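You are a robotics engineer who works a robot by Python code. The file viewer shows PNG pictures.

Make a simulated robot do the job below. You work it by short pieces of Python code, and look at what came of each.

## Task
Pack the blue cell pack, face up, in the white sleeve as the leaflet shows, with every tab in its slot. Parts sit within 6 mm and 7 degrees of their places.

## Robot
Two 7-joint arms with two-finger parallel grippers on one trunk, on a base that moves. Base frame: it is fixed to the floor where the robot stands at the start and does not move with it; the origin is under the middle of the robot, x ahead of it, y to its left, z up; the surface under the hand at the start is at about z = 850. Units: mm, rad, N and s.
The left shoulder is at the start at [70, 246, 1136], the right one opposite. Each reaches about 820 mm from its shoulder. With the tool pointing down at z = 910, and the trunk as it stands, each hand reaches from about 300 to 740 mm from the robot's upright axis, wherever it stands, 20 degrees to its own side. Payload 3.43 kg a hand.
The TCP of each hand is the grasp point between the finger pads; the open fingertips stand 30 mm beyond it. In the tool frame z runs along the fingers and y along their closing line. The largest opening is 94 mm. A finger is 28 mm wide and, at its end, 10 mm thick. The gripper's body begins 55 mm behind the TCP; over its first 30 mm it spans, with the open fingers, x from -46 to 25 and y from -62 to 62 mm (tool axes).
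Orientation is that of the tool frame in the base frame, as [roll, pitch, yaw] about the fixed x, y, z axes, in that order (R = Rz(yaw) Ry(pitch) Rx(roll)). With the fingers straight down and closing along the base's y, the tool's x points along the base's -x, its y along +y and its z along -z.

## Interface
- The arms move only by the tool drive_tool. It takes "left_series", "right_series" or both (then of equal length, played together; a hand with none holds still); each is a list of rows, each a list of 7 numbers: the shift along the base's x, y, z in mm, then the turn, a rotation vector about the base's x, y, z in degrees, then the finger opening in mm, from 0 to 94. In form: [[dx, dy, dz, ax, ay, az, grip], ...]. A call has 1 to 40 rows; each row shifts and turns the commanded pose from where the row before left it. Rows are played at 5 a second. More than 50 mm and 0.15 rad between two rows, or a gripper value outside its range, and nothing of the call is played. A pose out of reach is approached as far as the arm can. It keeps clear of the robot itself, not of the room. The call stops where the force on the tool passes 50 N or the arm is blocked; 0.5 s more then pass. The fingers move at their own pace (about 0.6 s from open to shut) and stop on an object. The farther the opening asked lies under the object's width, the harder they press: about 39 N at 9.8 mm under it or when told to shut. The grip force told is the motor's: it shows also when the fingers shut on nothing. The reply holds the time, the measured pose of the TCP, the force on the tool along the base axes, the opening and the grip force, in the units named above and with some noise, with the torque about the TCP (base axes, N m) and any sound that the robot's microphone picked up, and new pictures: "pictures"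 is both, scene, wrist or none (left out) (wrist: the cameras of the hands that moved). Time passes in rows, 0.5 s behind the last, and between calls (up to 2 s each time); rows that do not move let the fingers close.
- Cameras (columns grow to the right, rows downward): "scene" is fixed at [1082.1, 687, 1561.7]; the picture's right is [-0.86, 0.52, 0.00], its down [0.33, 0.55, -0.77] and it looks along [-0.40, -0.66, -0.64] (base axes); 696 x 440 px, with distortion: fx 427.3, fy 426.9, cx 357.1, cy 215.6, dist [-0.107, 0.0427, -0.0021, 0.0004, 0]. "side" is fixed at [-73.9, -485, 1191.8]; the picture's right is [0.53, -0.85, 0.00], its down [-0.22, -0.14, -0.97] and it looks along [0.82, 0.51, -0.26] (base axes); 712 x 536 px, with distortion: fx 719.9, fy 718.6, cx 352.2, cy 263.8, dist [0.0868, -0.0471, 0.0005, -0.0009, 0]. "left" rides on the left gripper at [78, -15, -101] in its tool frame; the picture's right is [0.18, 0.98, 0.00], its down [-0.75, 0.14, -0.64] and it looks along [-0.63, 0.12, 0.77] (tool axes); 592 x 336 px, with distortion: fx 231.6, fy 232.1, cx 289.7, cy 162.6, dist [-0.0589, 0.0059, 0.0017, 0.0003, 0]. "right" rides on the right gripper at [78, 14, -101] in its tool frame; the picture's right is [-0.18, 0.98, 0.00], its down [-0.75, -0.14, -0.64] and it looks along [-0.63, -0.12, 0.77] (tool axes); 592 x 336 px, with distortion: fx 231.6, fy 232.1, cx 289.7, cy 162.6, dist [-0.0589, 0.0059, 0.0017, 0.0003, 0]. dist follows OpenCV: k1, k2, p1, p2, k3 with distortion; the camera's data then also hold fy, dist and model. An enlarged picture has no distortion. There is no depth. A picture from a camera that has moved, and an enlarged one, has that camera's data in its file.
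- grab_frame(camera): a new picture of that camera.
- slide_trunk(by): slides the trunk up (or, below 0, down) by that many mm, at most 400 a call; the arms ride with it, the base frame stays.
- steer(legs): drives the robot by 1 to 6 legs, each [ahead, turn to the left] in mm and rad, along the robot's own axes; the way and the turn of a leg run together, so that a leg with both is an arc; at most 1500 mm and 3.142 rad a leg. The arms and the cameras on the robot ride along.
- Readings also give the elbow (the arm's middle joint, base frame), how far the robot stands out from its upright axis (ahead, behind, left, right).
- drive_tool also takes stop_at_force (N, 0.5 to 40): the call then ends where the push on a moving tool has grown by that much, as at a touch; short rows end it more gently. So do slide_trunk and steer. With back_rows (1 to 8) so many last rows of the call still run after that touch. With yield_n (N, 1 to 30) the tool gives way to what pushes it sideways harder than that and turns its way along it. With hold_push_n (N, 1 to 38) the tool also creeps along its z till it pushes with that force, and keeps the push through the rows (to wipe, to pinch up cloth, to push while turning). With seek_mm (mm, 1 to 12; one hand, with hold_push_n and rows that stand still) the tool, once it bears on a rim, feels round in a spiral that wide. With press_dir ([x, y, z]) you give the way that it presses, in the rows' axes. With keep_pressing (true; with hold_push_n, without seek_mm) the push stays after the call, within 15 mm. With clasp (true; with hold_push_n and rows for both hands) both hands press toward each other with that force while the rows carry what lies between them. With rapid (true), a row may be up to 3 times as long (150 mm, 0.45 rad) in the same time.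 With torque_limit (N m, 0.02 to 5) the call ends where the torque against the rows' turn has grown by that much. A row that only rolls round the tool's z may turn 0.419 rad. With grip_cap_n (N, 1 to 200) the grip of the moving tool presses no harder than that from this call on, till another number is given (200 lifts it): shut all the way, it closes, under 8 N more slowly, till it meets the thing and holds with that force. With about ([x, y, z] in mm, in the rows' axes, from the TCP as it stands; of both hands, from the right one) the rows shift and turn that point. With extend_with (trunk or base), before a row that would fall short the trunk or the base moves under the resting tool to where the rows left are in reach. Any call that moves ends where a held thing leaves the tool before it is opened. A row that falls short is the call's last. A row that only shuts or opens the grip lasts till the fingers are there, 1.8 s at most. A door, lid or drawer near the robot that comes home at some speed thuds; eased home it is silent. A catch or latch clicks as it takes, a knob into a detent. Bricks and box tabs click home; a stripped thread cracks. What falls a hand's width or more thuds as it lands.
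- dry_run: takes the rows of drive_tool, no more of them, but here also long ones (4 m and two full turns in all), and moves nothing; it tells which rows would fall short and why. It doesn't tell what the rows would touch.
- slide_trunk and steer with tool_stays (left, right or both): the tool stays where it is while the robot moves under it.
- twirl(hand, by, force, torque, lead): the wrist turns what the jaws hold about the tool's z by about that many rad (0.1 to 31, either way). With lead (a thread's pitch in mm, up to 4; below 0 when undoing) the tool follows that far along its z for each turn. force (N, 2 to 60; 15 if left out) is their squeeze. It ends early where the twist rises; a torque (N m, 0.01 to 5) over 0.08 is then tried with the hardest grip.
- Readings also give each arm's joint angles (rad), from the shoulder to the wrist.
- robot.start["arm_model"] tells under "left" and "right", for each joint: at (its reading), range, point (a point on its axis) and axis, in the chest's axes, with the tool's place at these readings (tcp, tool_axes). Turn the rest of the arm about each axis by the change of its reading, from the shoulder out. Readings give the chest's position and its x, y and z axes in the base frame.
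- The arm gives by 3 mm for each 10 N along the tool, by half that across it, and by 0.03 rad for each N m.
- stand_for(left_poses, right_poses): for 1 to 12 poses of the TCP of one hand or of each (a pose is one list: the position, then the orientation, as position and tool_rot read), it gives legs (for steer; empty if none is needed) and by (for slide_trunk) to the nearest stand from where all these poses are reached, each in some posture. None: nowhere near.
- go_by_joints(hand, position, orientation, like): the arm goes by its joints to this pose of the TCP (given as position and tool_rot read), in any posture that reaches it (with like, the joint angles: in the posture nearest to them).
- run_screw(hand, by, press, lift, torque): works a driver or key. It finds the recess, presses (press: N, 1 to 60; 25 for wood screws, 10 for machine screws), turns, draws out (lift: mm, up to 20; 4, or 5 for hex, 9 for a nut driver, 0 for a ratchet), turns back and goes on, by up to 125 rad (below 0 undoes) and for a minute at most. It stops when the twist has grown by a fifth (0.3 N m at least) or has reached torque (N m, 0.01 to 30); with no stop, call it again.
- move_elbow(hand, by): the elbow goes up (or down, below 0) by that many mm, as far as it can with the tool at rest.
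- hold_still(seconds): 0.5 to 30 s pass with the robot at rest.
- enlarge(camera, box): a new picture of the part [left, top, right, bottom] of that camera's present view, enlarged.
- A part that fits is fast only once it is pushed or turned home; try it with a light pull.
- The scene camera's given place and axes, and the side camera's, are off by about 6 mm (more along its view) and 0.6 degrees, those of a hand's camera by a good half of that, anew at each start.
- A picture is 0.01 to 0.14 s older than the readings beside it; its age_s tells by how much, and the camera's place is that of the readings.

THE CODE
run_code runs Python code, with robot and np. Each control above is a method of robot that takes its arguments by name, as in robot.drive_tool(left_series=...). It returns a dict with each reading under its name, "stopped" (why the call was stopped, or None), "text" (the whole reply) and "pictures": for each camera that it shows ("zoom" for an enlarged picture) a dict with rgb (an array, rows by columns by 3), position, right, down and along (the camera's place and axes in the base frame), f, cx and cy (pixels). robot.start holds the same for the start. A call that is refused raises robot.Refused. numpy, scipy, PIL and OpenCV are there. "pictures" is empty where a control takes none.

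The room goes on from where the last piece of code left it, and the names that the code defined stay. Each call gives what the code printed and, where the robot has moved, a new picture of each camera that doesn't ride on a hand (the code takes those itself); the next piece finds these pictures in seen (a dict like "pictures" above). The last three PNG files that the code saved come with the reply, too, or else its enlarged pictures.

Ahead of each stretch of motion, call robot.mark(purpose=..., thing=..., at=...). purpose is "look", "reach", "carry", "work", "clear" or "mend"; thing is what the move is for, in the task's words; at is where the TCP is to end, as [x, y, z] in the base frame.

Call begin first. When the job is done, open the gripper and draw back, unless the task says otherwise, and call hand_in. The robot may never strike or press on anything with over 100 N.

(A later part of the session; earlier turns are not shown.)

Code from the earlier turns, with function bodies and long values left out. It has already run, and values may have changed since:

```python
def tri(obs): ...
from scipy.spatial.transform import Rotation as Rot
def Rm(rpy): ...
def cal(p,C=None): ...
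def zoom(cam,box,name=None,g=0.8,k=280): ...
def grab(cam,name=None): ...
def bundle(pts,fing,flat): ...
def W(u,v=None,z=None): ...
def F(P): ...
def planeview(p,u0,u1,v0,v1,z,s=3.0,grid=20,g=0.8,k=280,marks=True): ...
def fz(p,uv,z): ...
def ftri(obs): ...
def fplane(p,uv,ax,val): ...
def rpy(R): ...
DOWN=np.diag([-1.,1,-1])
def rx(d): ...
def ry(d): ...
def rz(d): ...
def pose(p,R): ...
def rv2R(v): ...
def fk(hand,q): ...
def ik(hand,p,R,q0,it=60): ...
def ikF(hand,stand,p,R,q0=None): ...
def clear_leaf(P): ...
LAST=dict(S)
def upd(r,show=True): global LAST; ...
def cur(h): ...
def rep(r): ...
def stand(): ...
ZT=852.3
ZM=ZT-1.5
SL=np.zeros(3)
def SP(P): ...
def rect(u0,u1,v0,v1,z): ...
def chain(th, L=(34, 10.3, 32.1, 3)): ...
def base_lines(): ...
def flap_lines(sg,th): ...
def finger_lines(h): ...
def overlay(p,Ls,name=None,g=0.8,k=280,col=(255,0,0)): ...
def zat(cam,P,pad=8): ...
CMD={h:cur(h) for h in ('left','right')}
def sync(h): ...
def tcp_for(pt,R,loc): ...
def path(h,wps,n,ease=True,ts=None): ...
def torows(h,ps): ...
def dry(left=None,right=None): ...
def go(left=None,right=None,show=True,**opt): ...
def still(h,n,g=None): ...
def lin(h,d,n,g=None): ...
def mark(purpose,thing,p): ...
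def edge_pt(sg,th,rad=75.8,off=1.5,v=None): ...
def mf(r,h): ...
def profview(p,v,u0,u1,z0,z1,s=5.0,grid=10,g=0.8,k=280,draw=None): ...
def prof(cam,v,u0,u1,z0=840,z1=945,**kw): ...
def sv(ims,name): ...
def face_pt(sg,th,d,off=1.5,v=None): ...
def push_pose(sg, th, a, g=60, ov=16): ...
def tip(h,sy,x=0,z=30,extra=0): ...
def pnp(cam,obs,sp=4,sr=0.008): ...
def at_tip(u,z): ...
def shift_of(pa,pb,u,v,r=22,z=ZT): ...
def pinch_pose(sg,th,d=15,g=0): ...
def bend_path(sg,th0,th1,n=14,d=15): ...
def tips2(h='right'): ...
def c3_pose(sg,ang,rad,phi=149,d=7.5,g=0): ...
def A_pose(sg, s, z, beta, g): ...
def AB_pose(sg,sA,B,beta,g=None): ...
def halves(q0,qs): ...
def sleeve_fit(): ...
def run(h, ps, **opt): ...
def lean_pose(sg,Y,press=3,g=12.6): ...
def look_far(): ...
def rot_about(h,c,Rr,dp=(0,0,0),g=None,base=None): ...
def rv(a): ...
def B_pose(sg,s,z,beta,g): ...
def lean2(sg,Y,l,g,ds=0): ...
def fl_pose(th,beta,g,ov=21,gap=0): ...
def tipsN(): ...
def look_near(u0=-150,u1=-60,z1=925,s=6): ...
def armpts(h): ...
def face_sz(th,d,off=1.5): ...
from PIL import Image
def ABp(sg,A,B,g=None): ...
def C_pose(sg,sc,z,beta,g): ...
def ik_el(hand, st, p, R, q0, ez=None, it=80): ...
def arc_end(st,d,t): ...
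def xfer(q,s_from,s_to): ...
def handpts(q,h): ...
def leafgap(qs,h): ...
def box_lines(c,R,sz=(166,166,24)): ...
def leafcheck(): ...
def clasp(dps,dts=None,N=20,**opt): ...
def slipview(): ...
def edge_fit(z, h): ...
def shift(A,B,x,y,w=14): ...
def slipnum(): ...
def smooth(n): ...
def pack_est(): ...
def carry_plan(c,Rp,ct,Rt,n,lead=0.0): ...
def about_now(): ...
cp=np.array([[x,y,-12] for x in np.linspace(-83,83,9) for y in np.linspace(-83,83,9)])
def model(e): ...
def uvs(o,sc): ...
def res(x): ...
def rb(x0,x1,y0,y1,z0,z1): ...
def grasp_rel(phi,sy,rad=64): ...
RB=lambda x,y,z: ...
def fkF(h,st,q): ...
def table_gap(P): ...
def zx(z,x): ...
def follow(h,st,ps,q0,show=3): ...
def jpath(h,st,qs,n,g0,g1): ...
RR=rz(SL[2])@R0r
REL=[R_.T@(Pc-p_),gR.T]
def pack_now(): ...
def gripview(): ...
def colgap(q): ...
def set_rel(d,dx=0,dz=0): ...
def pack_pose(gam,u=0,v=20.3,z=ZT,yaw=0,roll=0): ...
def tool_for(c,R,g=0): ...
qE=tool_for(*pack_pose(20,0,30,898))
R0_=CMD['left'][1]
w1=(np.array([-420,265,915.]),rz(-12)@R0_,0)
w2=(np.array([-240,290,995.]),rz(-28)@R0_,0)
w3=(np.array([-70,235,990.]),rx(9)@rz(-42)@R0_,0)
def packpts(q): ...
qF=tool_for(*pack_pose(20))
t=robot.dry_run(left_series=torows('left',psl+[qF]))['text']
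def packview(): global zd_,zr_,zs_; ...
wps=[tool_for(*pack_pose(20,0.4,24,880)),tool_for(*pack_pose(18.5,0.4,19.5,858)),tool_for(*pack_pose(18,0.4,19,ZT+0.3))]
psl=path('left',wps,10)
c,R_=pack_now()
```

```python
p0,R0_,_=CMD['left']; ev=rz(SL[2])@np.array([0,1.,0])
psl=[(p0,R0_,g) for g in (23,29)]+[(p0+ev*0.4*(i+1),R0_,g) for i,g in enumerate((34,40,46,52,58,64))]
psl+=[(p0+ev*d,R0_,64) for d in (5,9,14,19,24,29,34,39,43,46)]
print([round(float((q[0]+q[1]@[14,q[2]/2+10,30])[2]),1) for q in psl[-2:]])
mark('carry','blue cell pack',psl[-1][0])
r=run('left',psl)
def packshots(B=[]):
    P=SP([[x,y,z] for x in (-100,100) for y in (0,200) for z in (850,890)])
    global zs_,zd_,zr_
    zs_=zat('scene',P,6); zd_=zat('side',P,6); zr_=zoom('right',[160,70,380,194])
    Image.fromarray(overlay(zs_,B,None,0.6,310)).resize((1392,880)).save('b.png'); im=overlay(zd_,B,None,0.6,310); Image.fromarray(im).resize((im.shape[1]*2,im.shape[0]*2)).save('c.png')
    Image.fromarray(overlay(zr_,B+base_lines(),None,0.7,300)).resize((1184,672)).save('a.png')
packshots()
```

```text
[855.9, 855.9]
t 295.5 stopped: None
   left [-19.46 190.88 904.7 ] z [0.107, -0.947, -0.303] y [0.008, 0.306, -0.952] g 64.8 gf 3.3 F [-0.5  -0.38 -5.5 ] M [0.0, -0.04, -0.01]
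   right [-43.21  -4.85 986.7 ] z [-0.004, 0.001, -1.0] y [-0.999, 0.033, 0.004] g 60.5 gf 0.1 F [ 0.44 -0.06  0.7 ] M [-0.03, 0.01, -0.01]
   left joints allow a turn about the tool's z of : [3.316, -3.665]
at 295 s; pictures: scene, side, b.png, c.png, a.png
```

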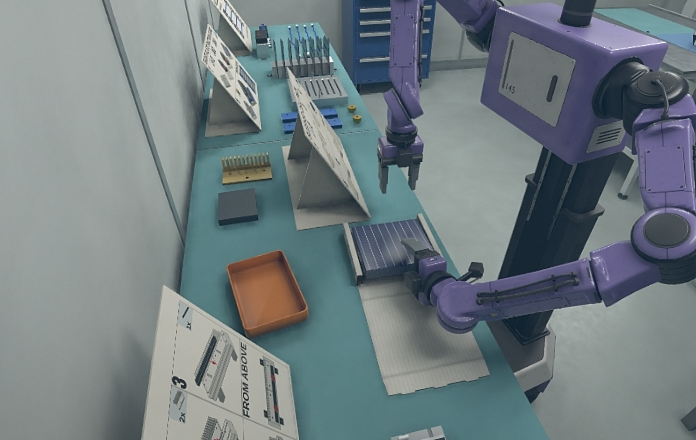

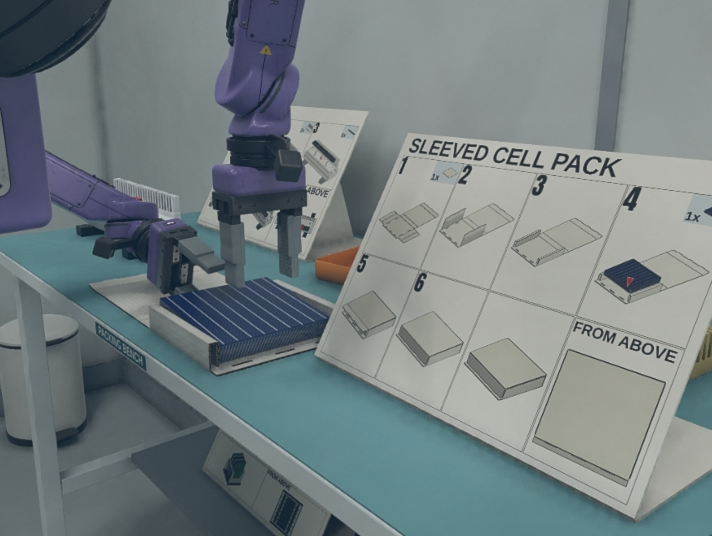

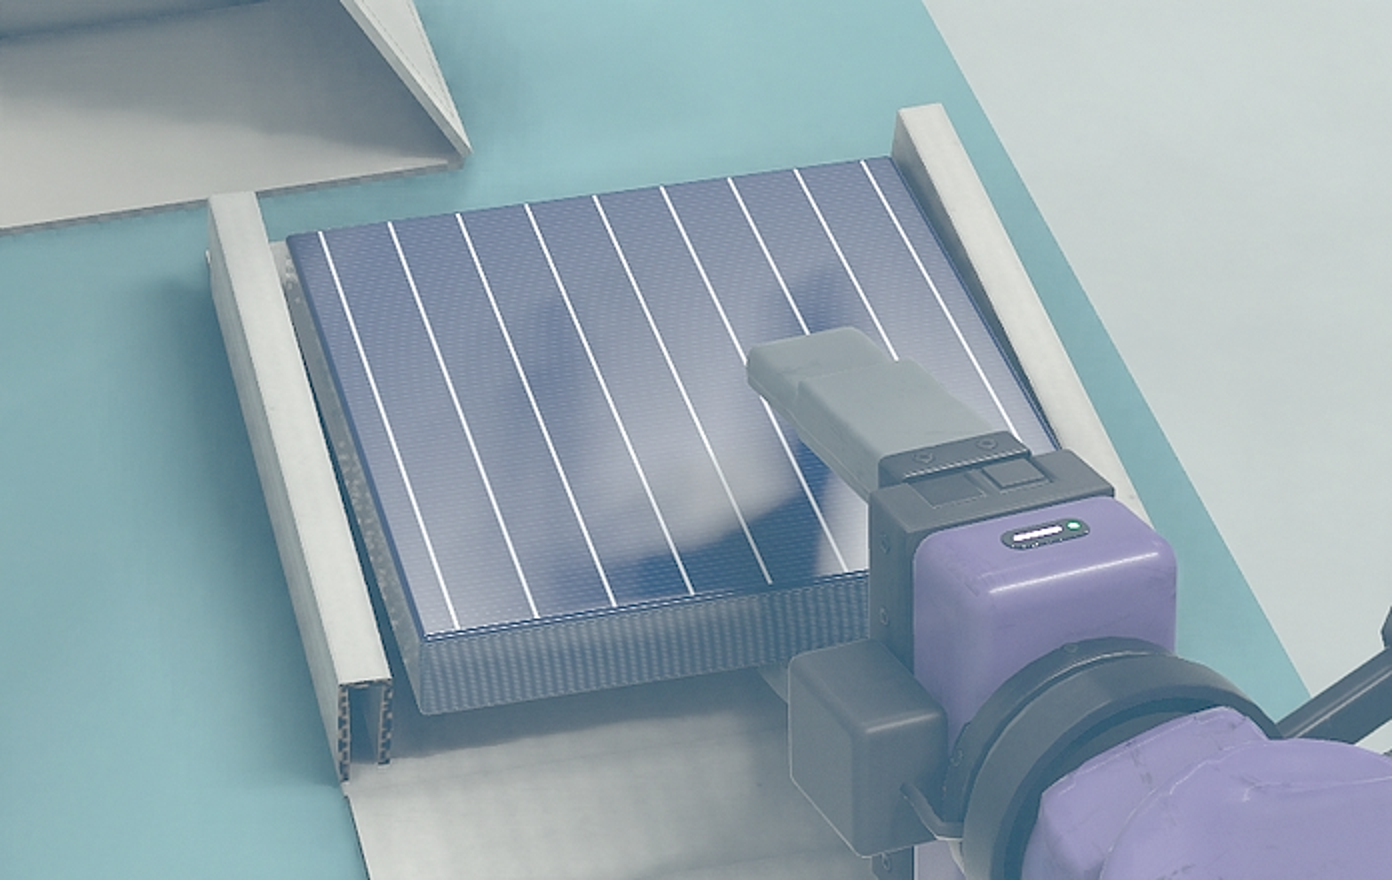

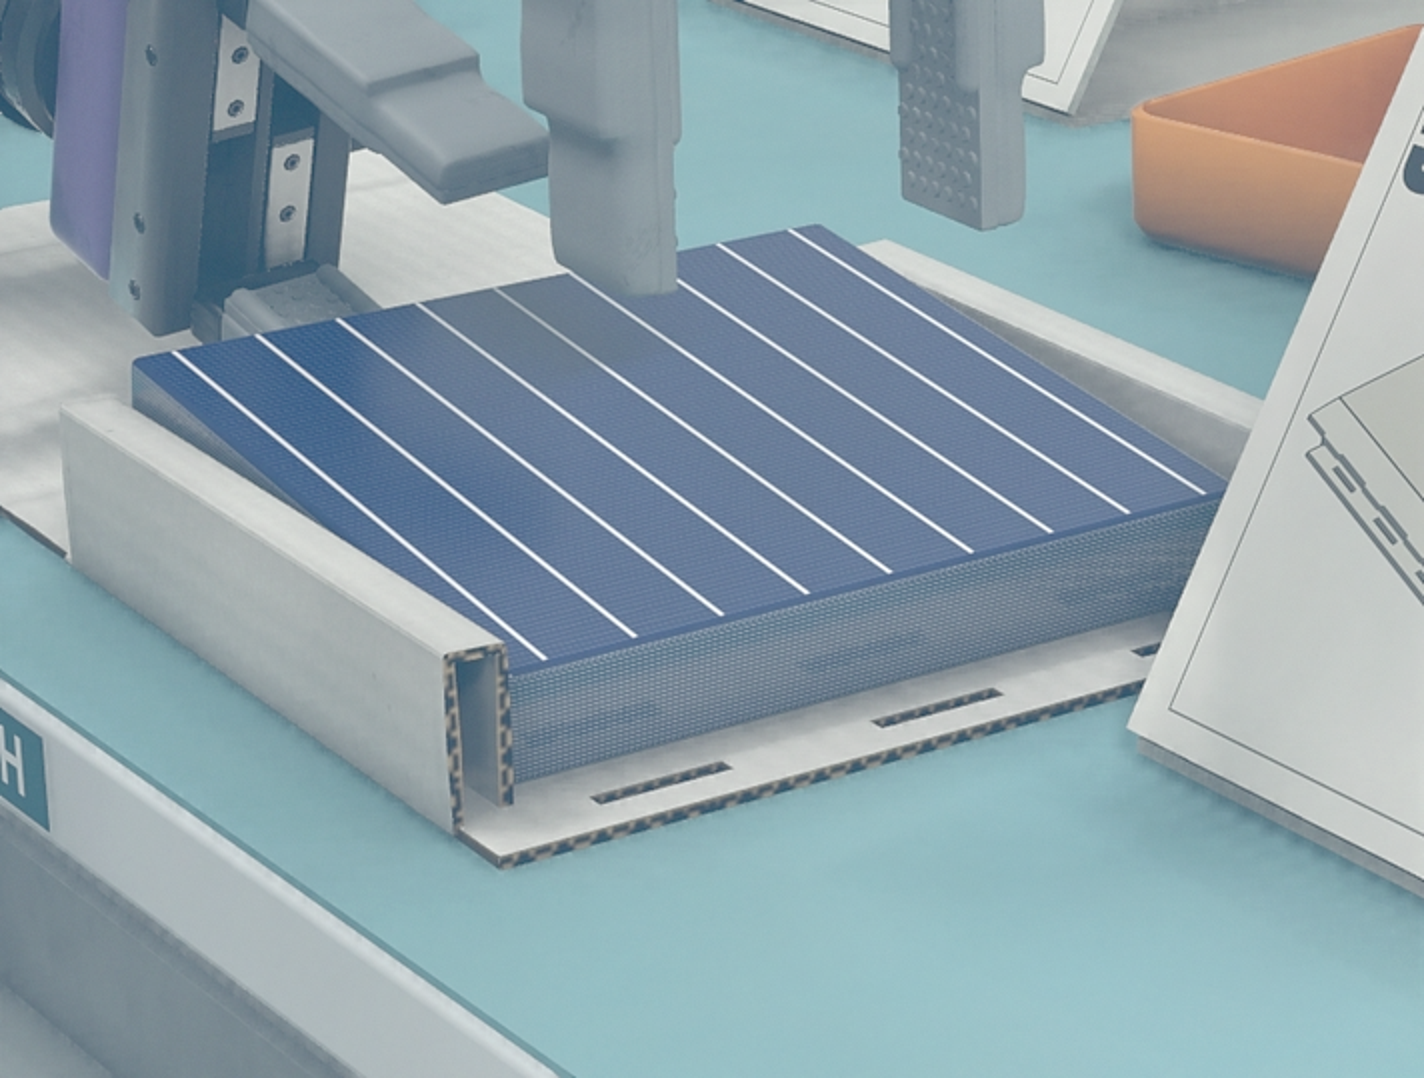

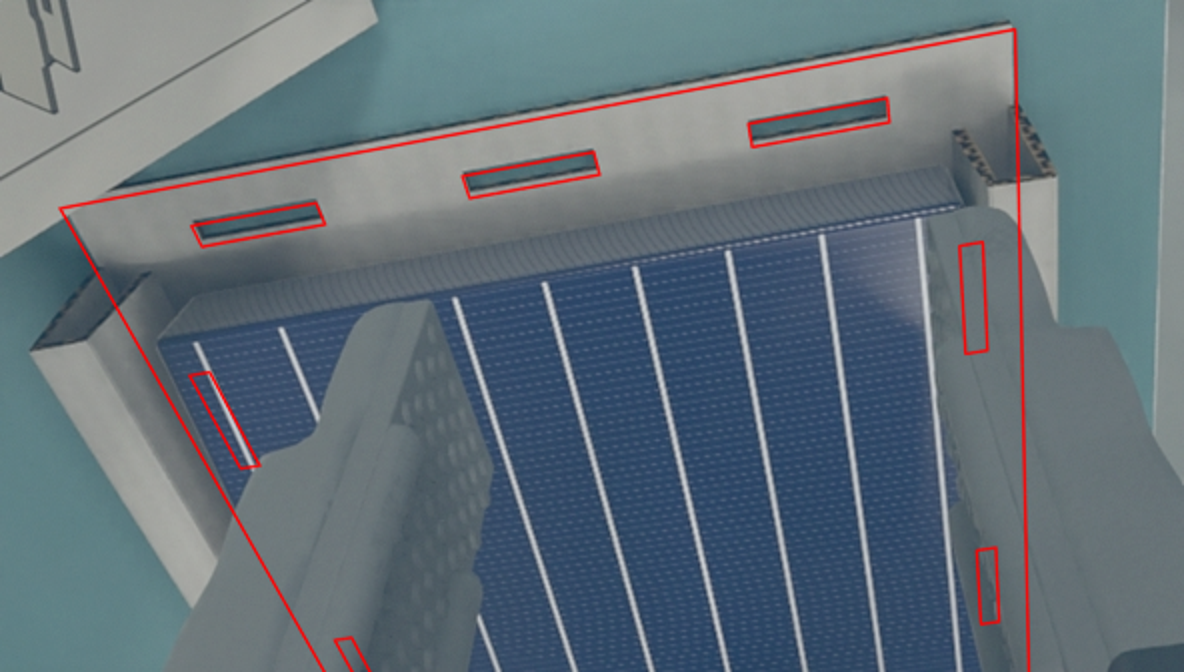

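```python
p0,R0_,_=CMD['left']; loc=np.array([0,42,30.]); pt=p0+R0_@loc; eu=rz(SL[2])@np.array([1.,0,0])
psl=[]
for s in np.arange(1,9)/8:
    R_=Rot.from_rotvec(eu*np.radians(10*s)).as_matrix()@R0_@ry(8*s)
    psl.append((tcp_for(pt+ev*26*s+[0,0,-1.3*min(1,2*s)],R_,loc),R_,64))
print(psl[-1][1])
assert abs(psl[-1][1][:,2]@eu)<0.03
mark('clear','blue cell pack',psl[-1][0])
r=run('left',psl)
packshots(box_lines(*pack_pose(0)))
def SV(P): return (np.array(P,float)-[SL[0],SL[1],0])@rz(SL[2])
print(SV(tip('left',1)))
```

```text
[[-1.    0.02 -0.03]
 [ 0.03  0.47 -0.88]
 [ 0.   -0.88 -0.47]]
t 298.3 stopped: None
   left [-14.53 209.11 905.6 ] z [-0.033, -0.883, -0.467] y [0.013, 0.467, -0.884] g 63.9 gf 0.1 F [ 0.38 -0.19 -0.5 ] M [0.03, -0.01, -0.02]
   right [-43.62  -4.88 986.8 ] z [-0.004, 0.001, -1.0] y [-0.999, 0.034, 0.004] g 60.5 gf 0.1 F [-0.19  0.25  0.2 ] M [0.01, -0.02, 0.01]
   left joints allow a turn about the tool's z of : [3.491, -3.491]
[-16.46 197.39 863.33]
at 298 s; pictures: scene, side, b.png, c.png, a.png
```

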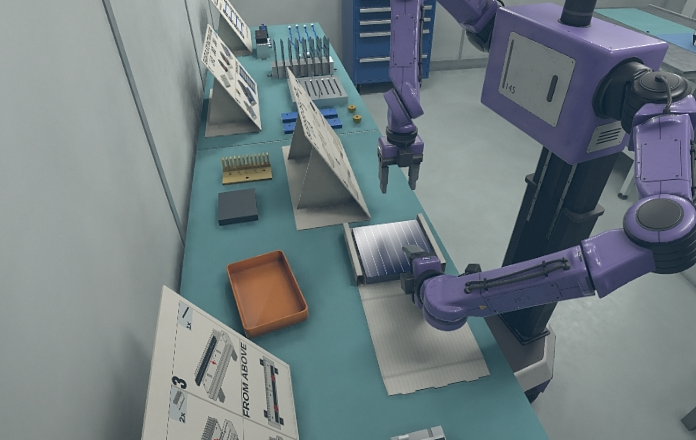

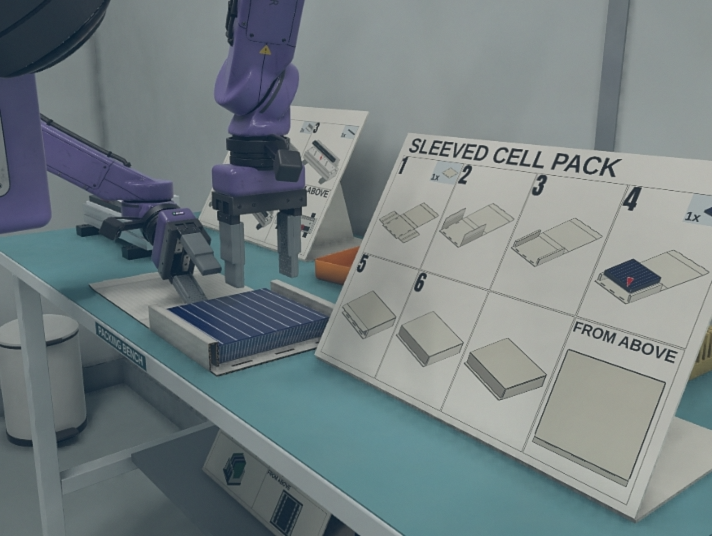

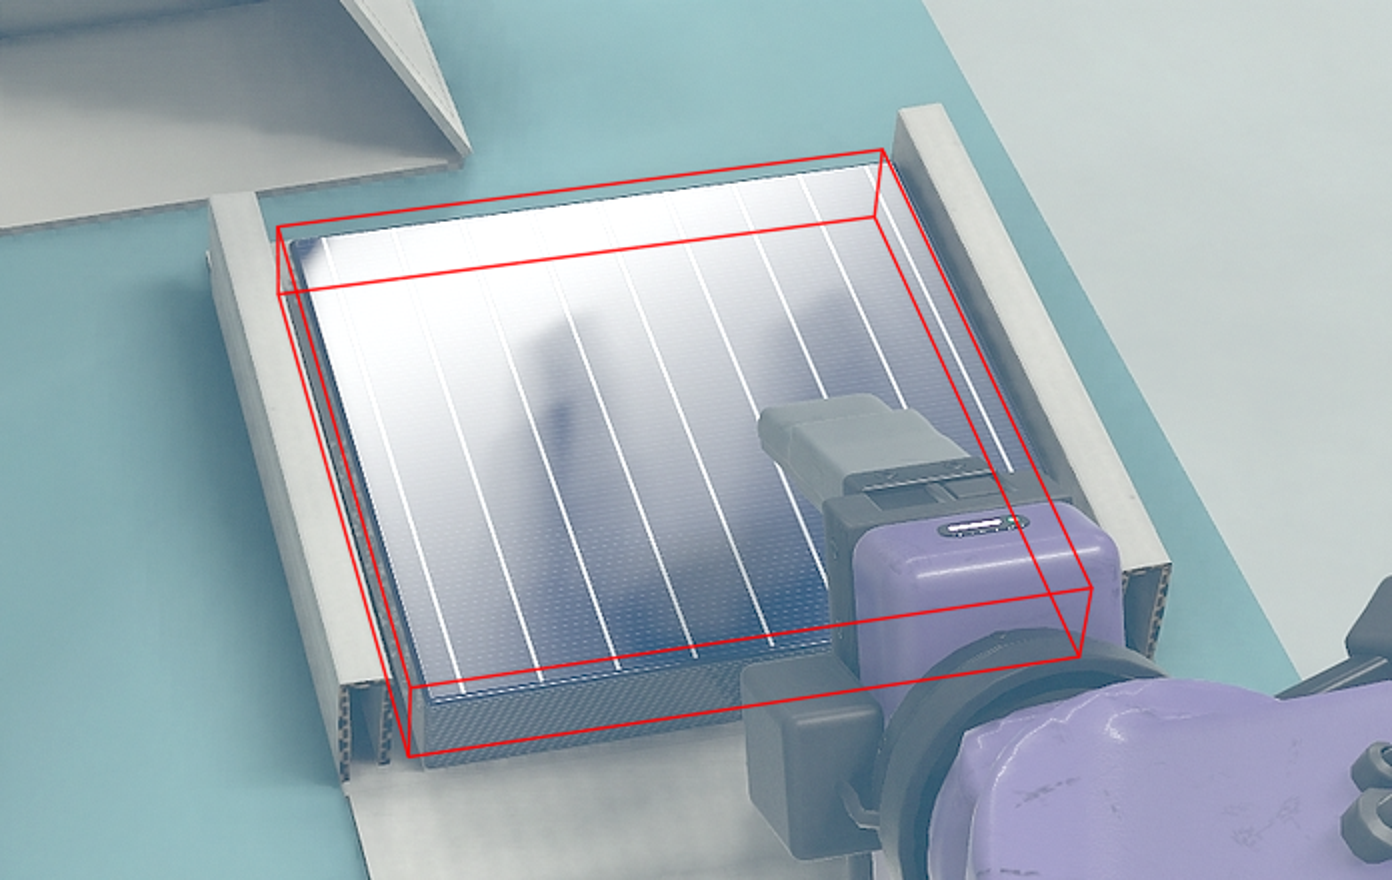

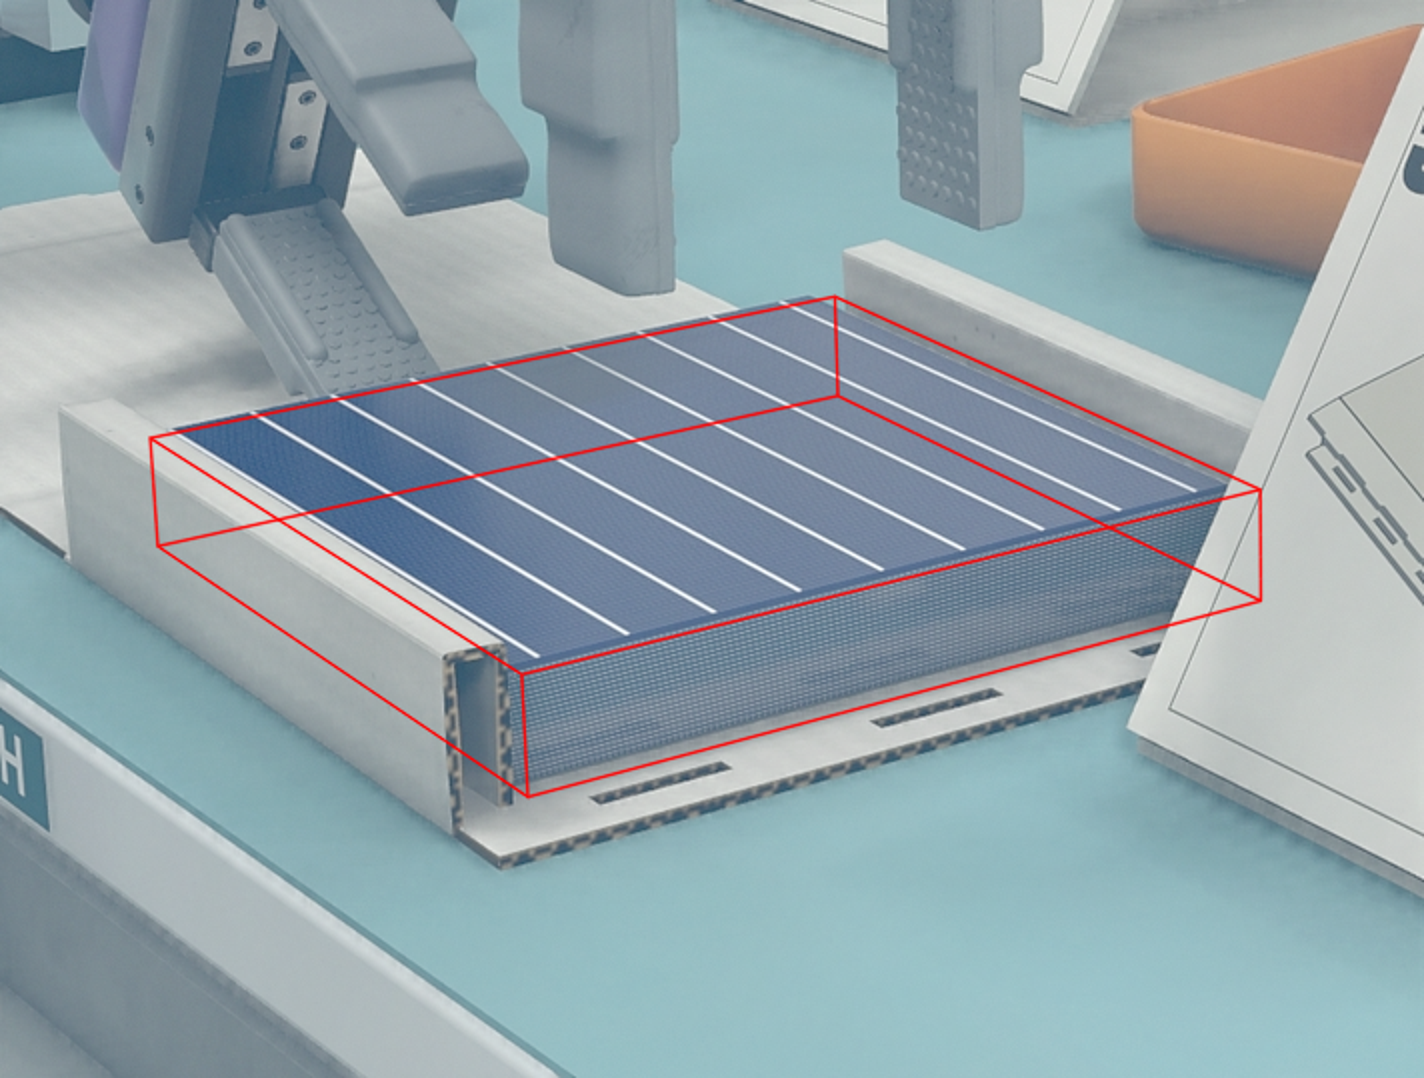

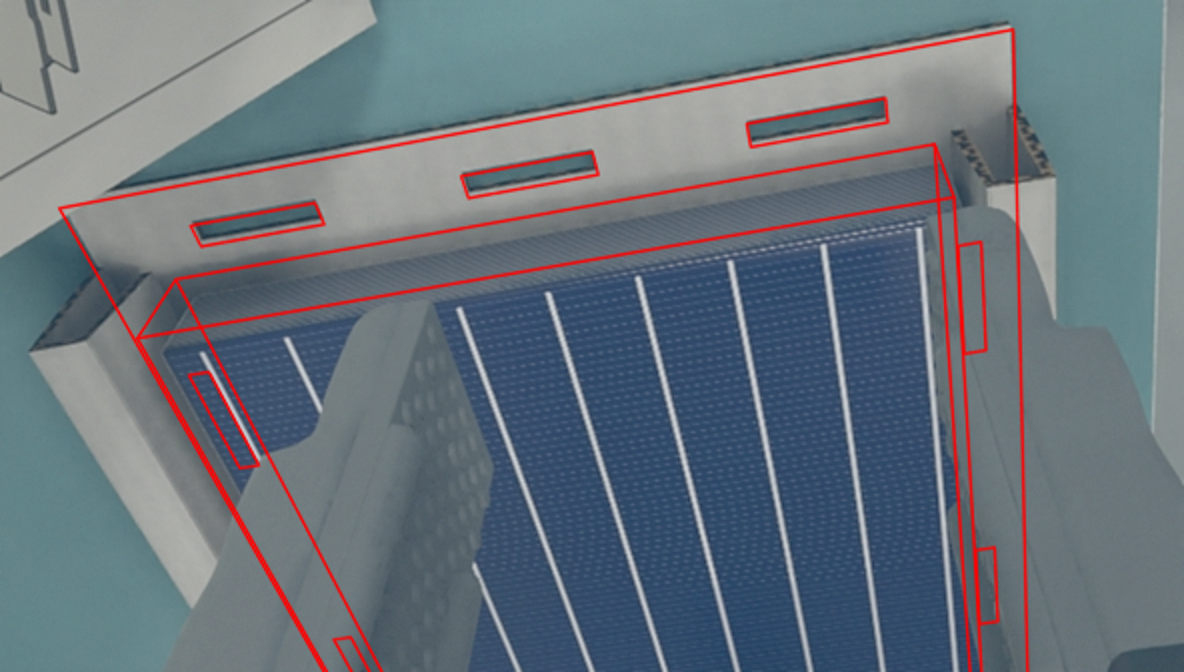

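```python
sync('right')
psr=path('right',[(SP([-30,-1.5,905]),RR,32),(SP([-30,-1.5,884]),RR,30)],6)+[(SP([-30,-1.5,879]),RR,30)]+[(SP([-30,-1.5,874.5]),RR,30)]*6
p0,R0_,_=CMD['left']
psl=[(p0+eu*13*s+[0,0,2.5*s]-ev*3*s,R0_,64) for s in smooth(8)[1:]]+[(p0+eu*(13+4*s)+[0,0,2.5]-ev*(3+10.7*s),R0_,64) for s in (0.25,0.5,0.7,0.87,1)]
mark('work','blue cell pack',psl[-1][0])
r=go(left=psl,right=psr)
print(SV(tip('left',1)))
packshots(box_lines(*pack_pose(0)))
```

```text
t 301.0 stopped: None
   left [ -0.89 197.13 907.3 ] z [-0.031, -0.881, -0.473] y [0.015, 0.472, -0.881] g 64.1 gf 1.5 F [-1.47  3.41 -0.7 ] M [0.16, 0.0, -0.05]
   right [-34.18  -0.65 881.7 ] z [0.004, 0.006, -1.0] y [-1.0, 0.031, -0.004] g 29.7 gf 0.1 F [-0.53 -3.76 24.7 ] M [0.03, 0.14, -0.03]
   left joints allow a turn about the tool's z of : [3.491, -3.491]
   right joints allow a turn about the tool's z of : [1.571, -3.316]
   err left [-2.87  4.4  -1.57] [ 0.2   0.11 -0.09]
   err right [1.02 0.16 7.2 ] [ 0.34 -0.22  0.1 ]
[ -2.34 186.18 864.88]
at 301 s; pictures: scene, side, b.png, c.png, a.png
```

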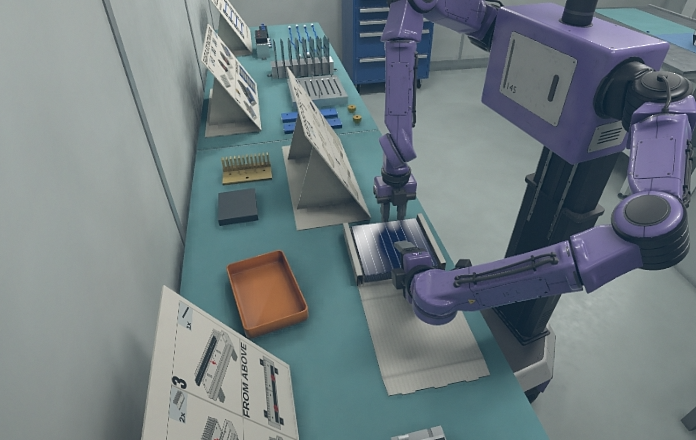

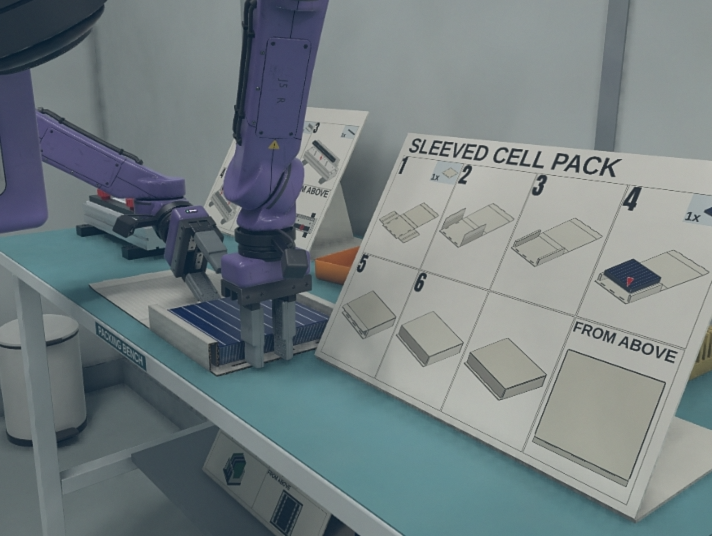

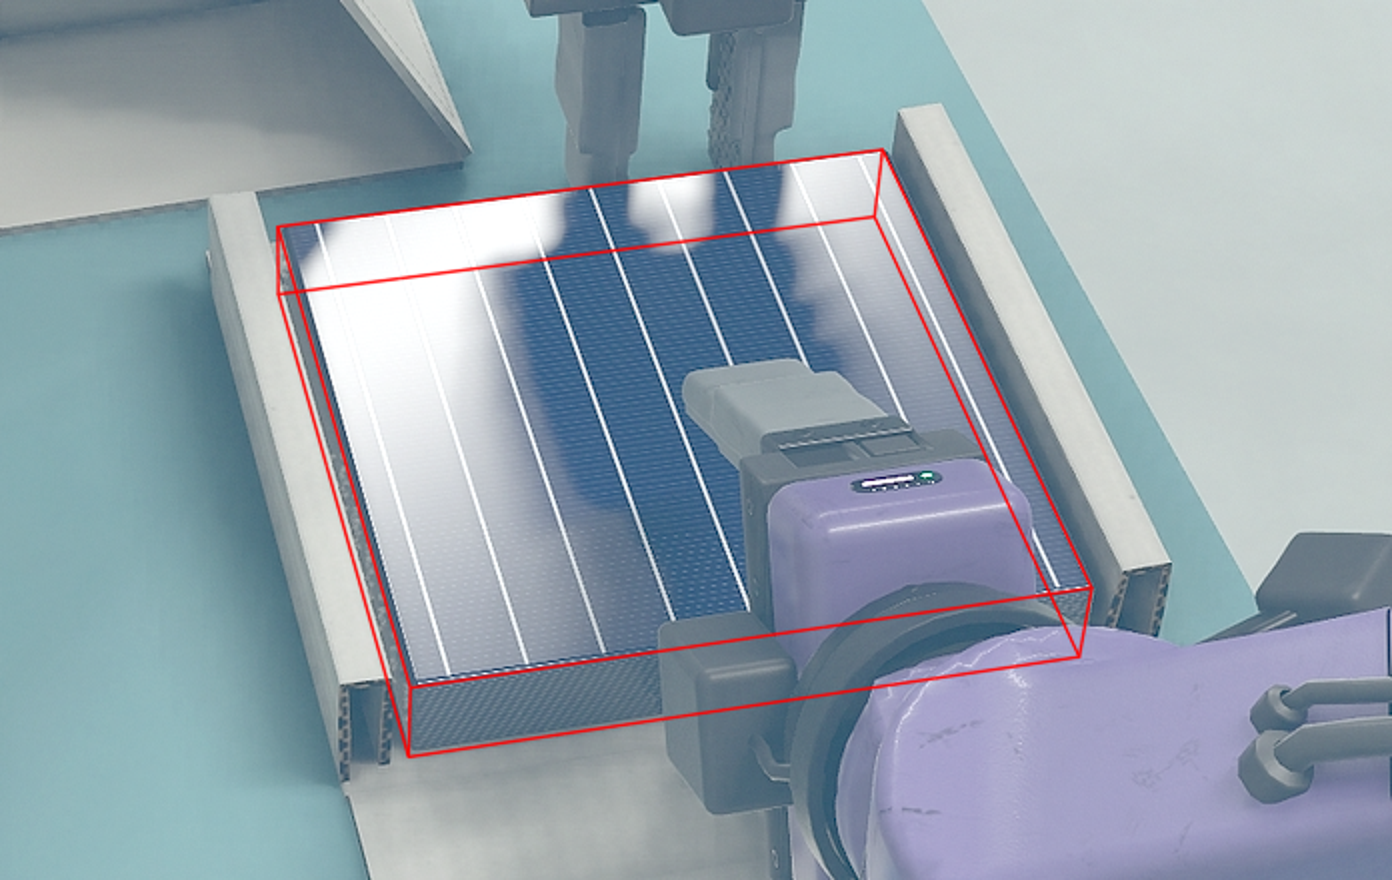

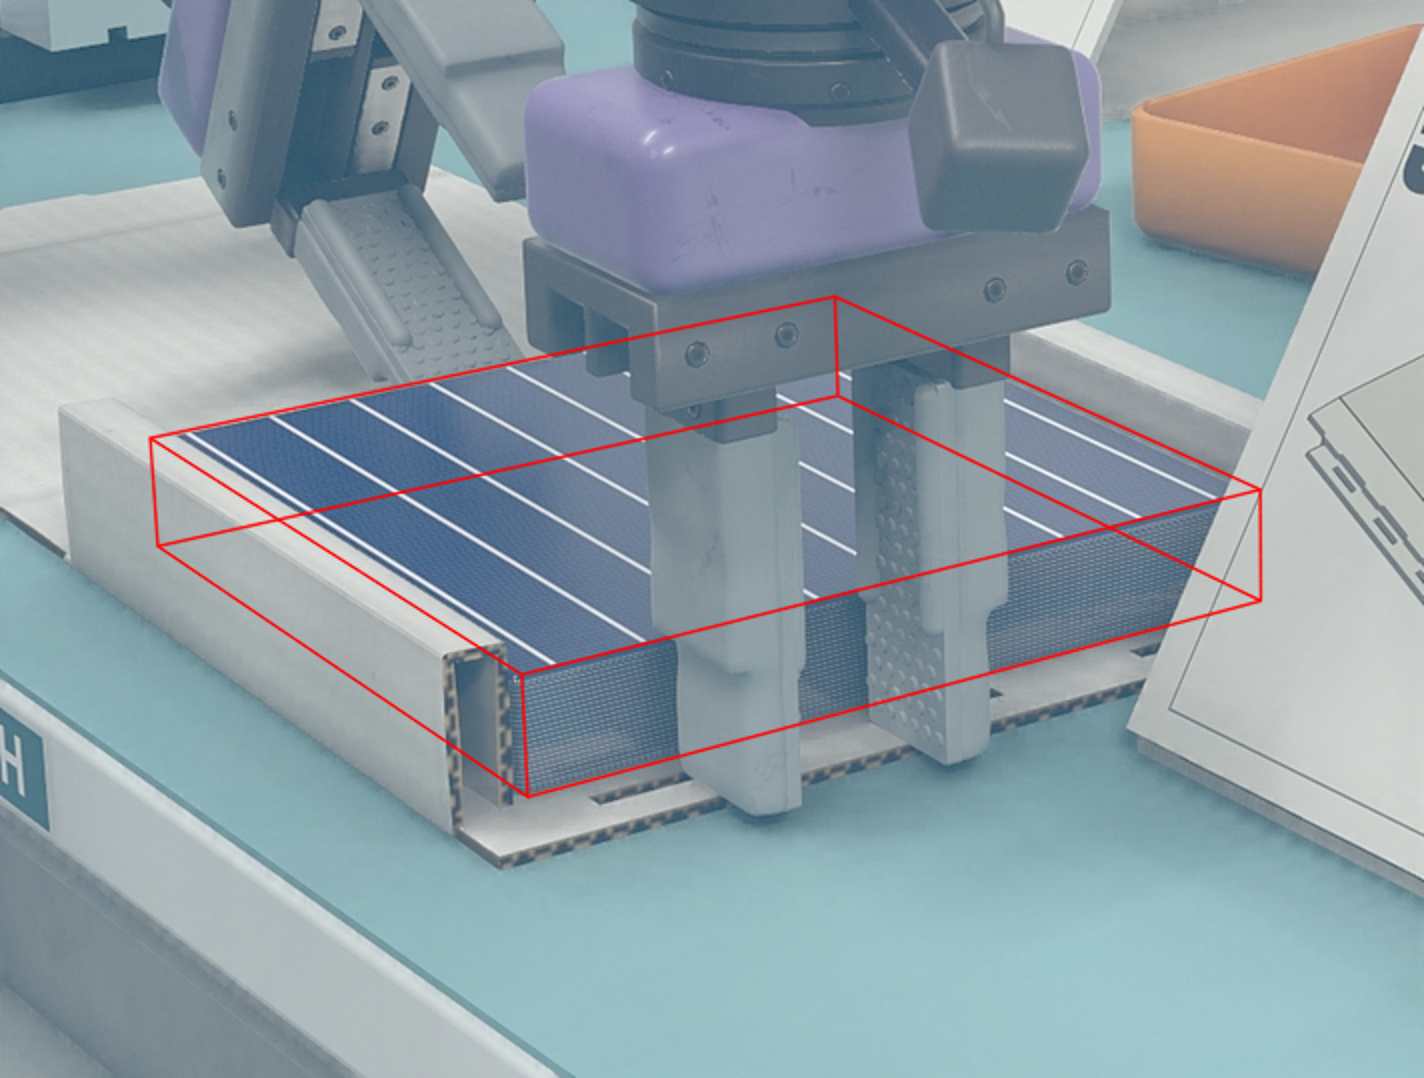

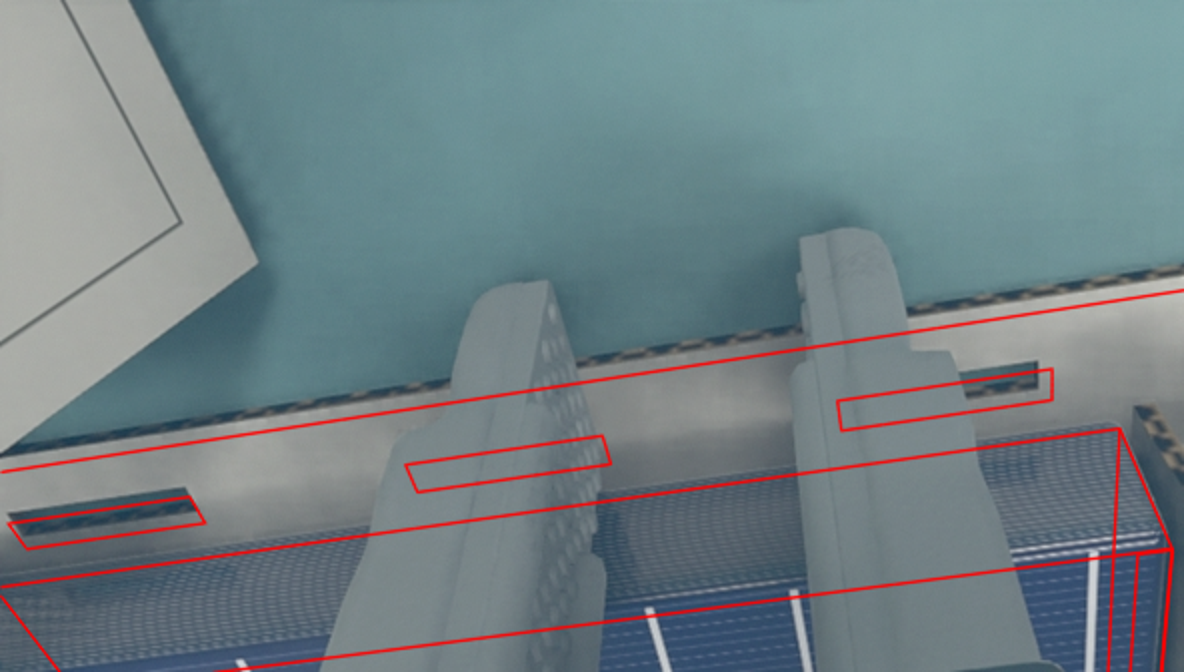

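```python
UL=0.0
def L_pose(v,z,beta,g):
    R=rz(SL[2])@rx(-beta)@DOWN
    return (tcp_for(SP([UL,v,ZM+z]),R,[0,g/2,30]),R,g)
def lidchain(th):
    a=np.radians(np.cumsum(th)); P=[np.array([195.,0])]
    for l,t in zip((37,183.5,38.5),a): P.append(P[-1]+l*np.array([np.cos(t),np.sin(t)]))
    return np.array(P)
def lid_lines(th):
    C=lidchain(th); E=C[2]+(C[3]-C[2])*35.5/38.5; Ls=[]
    for u in (-99.3,99.3): Ls.append([[u,v,ZM+z] for v,z in (C[0],C[1],C[2],E)])
    for v,z in (C[1],C[2],E): Ls.append([[u,v,ZM+z] for u in (-99.3,99.3)])
    for u in (-60,0,60): Ls.append([[u+d,C[3][0],ZM+C[3][1]] for d in (-11,11)])
    return [SP(l) for l in Ls]
print(np.round(DOWN).tolist(), SV(CMD['left'][0]+CMD['left'][1]@[0,32,30]))
psl=path('left',[L_pose(215,28,58,64),L_pose(370,55,28,64),L_pose(458,22,6,64),L_pose(459.5,4,4,64)],16)
t=robot.dry_run(left_series=torows('left',psl))['text']; print(t); assert 'every row' in t
mark('reach','lid of the white sleeve',psl[-1][0])
r=go(left=psl); print(SV(tip('left',1)))
def lidshots(th,box=None):
    C=lidchain(th); Ls=lid_lines(th)
    P=SP([[u,C[3][0]+d,ZM+C[3][1]+e] for u in (-100,100) for d in (-40,30) for e in (-15,40)]) if box is None else np.vstack(Ls)
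    a=overlay(zat('scene',P,8),Ls+finger_lines('left'),None,0.7,300); b=overlay(zat('side',P,8),Ls,None,0.7,300); c=overlay(zoom('left',[200,40,480,200]),[],None,0.7,300)
    Image.fromarray(a).save('a.png'); Image.fromarray(b).save('b.png'); Image.fromarray(c).resize((1184,672)).save('c.png')
lidshots((0,0,0))
```

```text
[[-1.0, 0.0, 0.0], [0.0, 1.0, 0.0], [0.0, 0.0, -1.0]] [  0.78 181.7  866.53]
every row is in reach
t 305.5 stopped: None
   left [ 10.   429.16 884.6 ] z [-0.002, -0.078, -0.997] y [0.035, 0.996, -0.079] g 63.7 gf 0.1 F [ 0.   -0.32 -0.4 ] M [-0.01, 0.01, -0.02]
   right [-34.09  -0.62 881.7 ] z [0.003, 0.008, -1.0] y [-1.0, 0.031, -0.003] g 29.7 gf 0.1 F [-0.18 -2.91 24.2 ] M [0.07, 0.15, 0.02]
   left joints allow a turn about the tool's z of : [3.491, -3.665]
   err left [ 1.    0.02 -2.36] [-0.5  -0.04 -0.09]
[  1.08 459.12 852.19]
at 305 s; pictures: scene, side, a.png, b.png, c.png
```

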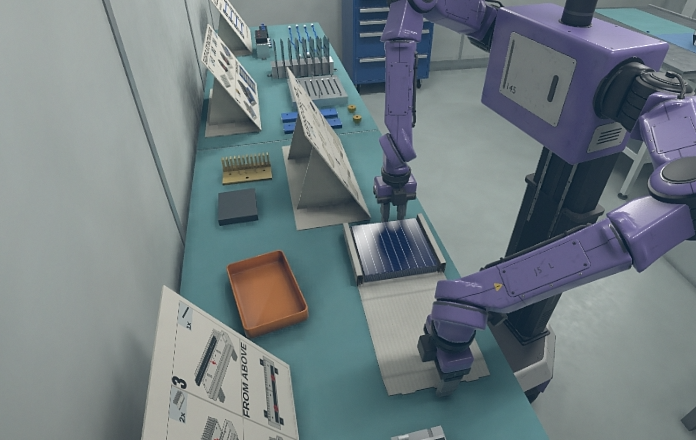

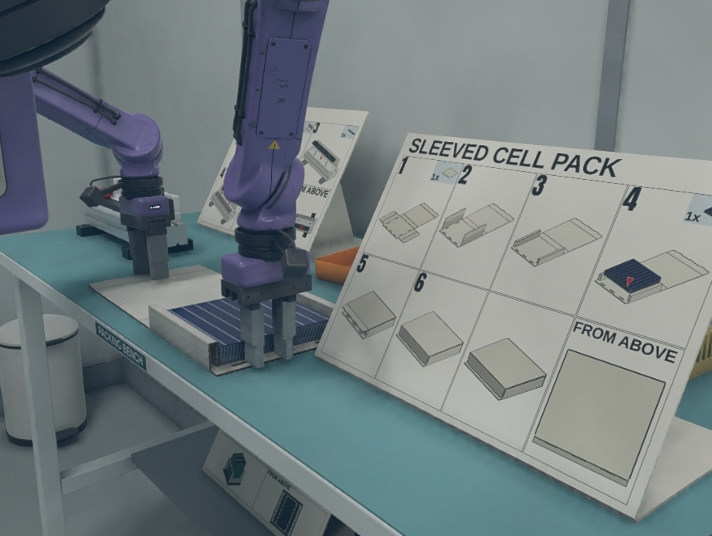

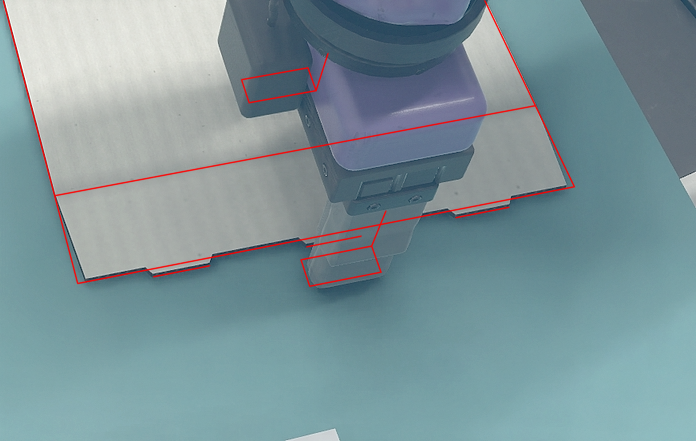

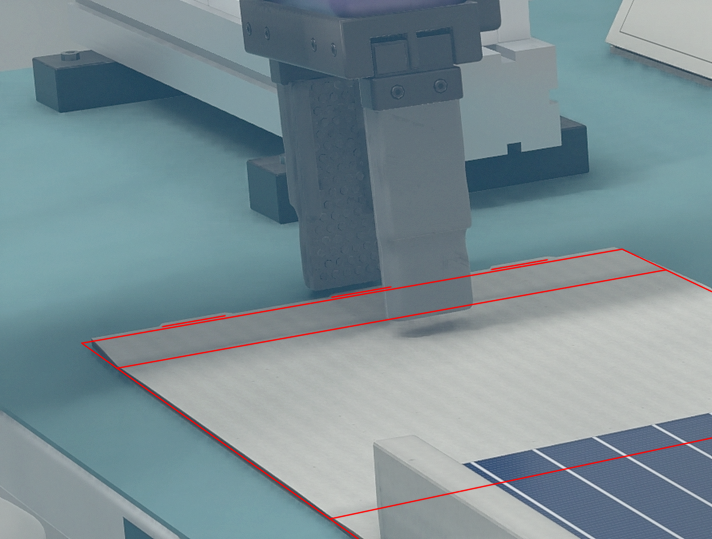

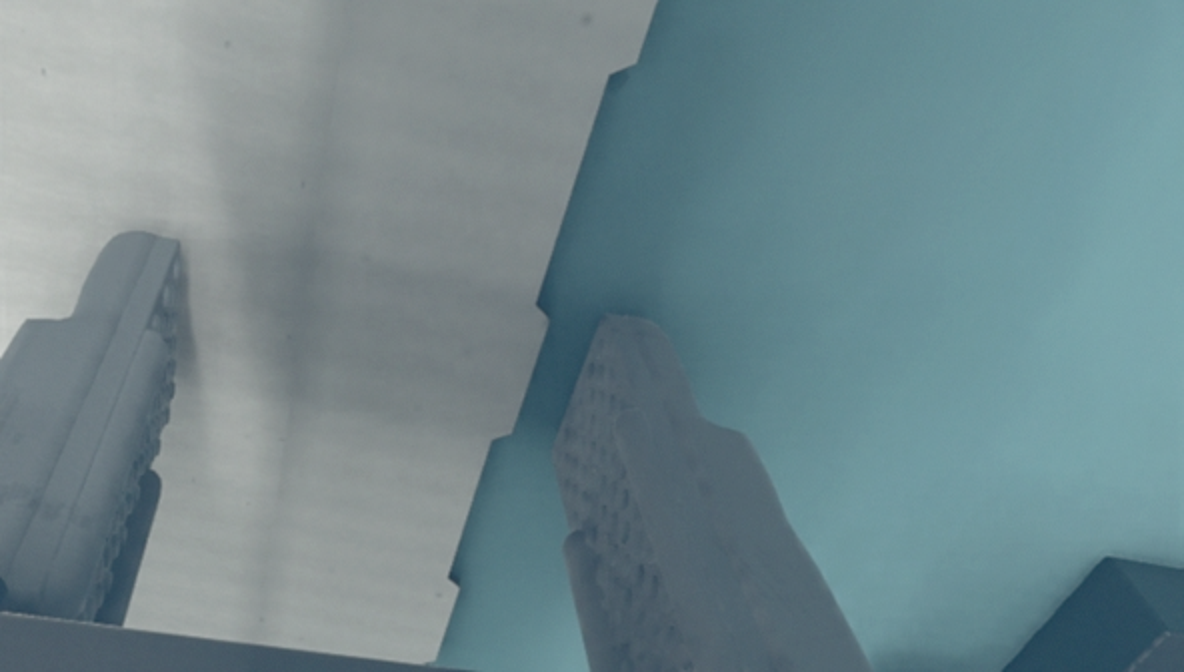

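```python
K=[(459,1.5,5),(458,-0.8,6),(455,-0.8,6),(452,-0.6,6),(449.5,-0.3,6),(448,0,6)]
psl=[L_pose(*k,64) for k in K]
mark('work','lid of the white sleeve',psl[-1][0])
r=go(left=psl); print(SV(tip('left',1)))
lidshots((0,0,0))
```

```text
t 307.1 stopped: None
   left [  7.58 423.49 884.  ] z [-0.002, -0.092, -0.996] y [0.034, 0.995, -0.092] g 64.6 gf 2.8 F [-0.05  6.42  3.2 ] M [0.31, -0.02, -0.01]
   right [-34.12  -0.52 881.7 ] z [0.003, 0.006, -1.0] y [-1.0, 0.031, -0.003] g 29.7 gf 0.1 F [-0.84 -3.77 23.8 ] M [0.0, 0.15, 0.0]
   left joints allow a turn about the tool's z of : [3.491, -3.665]
   err left [-1.08  4.71  0.02] [ 0.69 -0.08 -0.04]
[ -1.18 453.37 851.14]
at 307 s; pictures: scene, side, a.png, b.png, c.png
```

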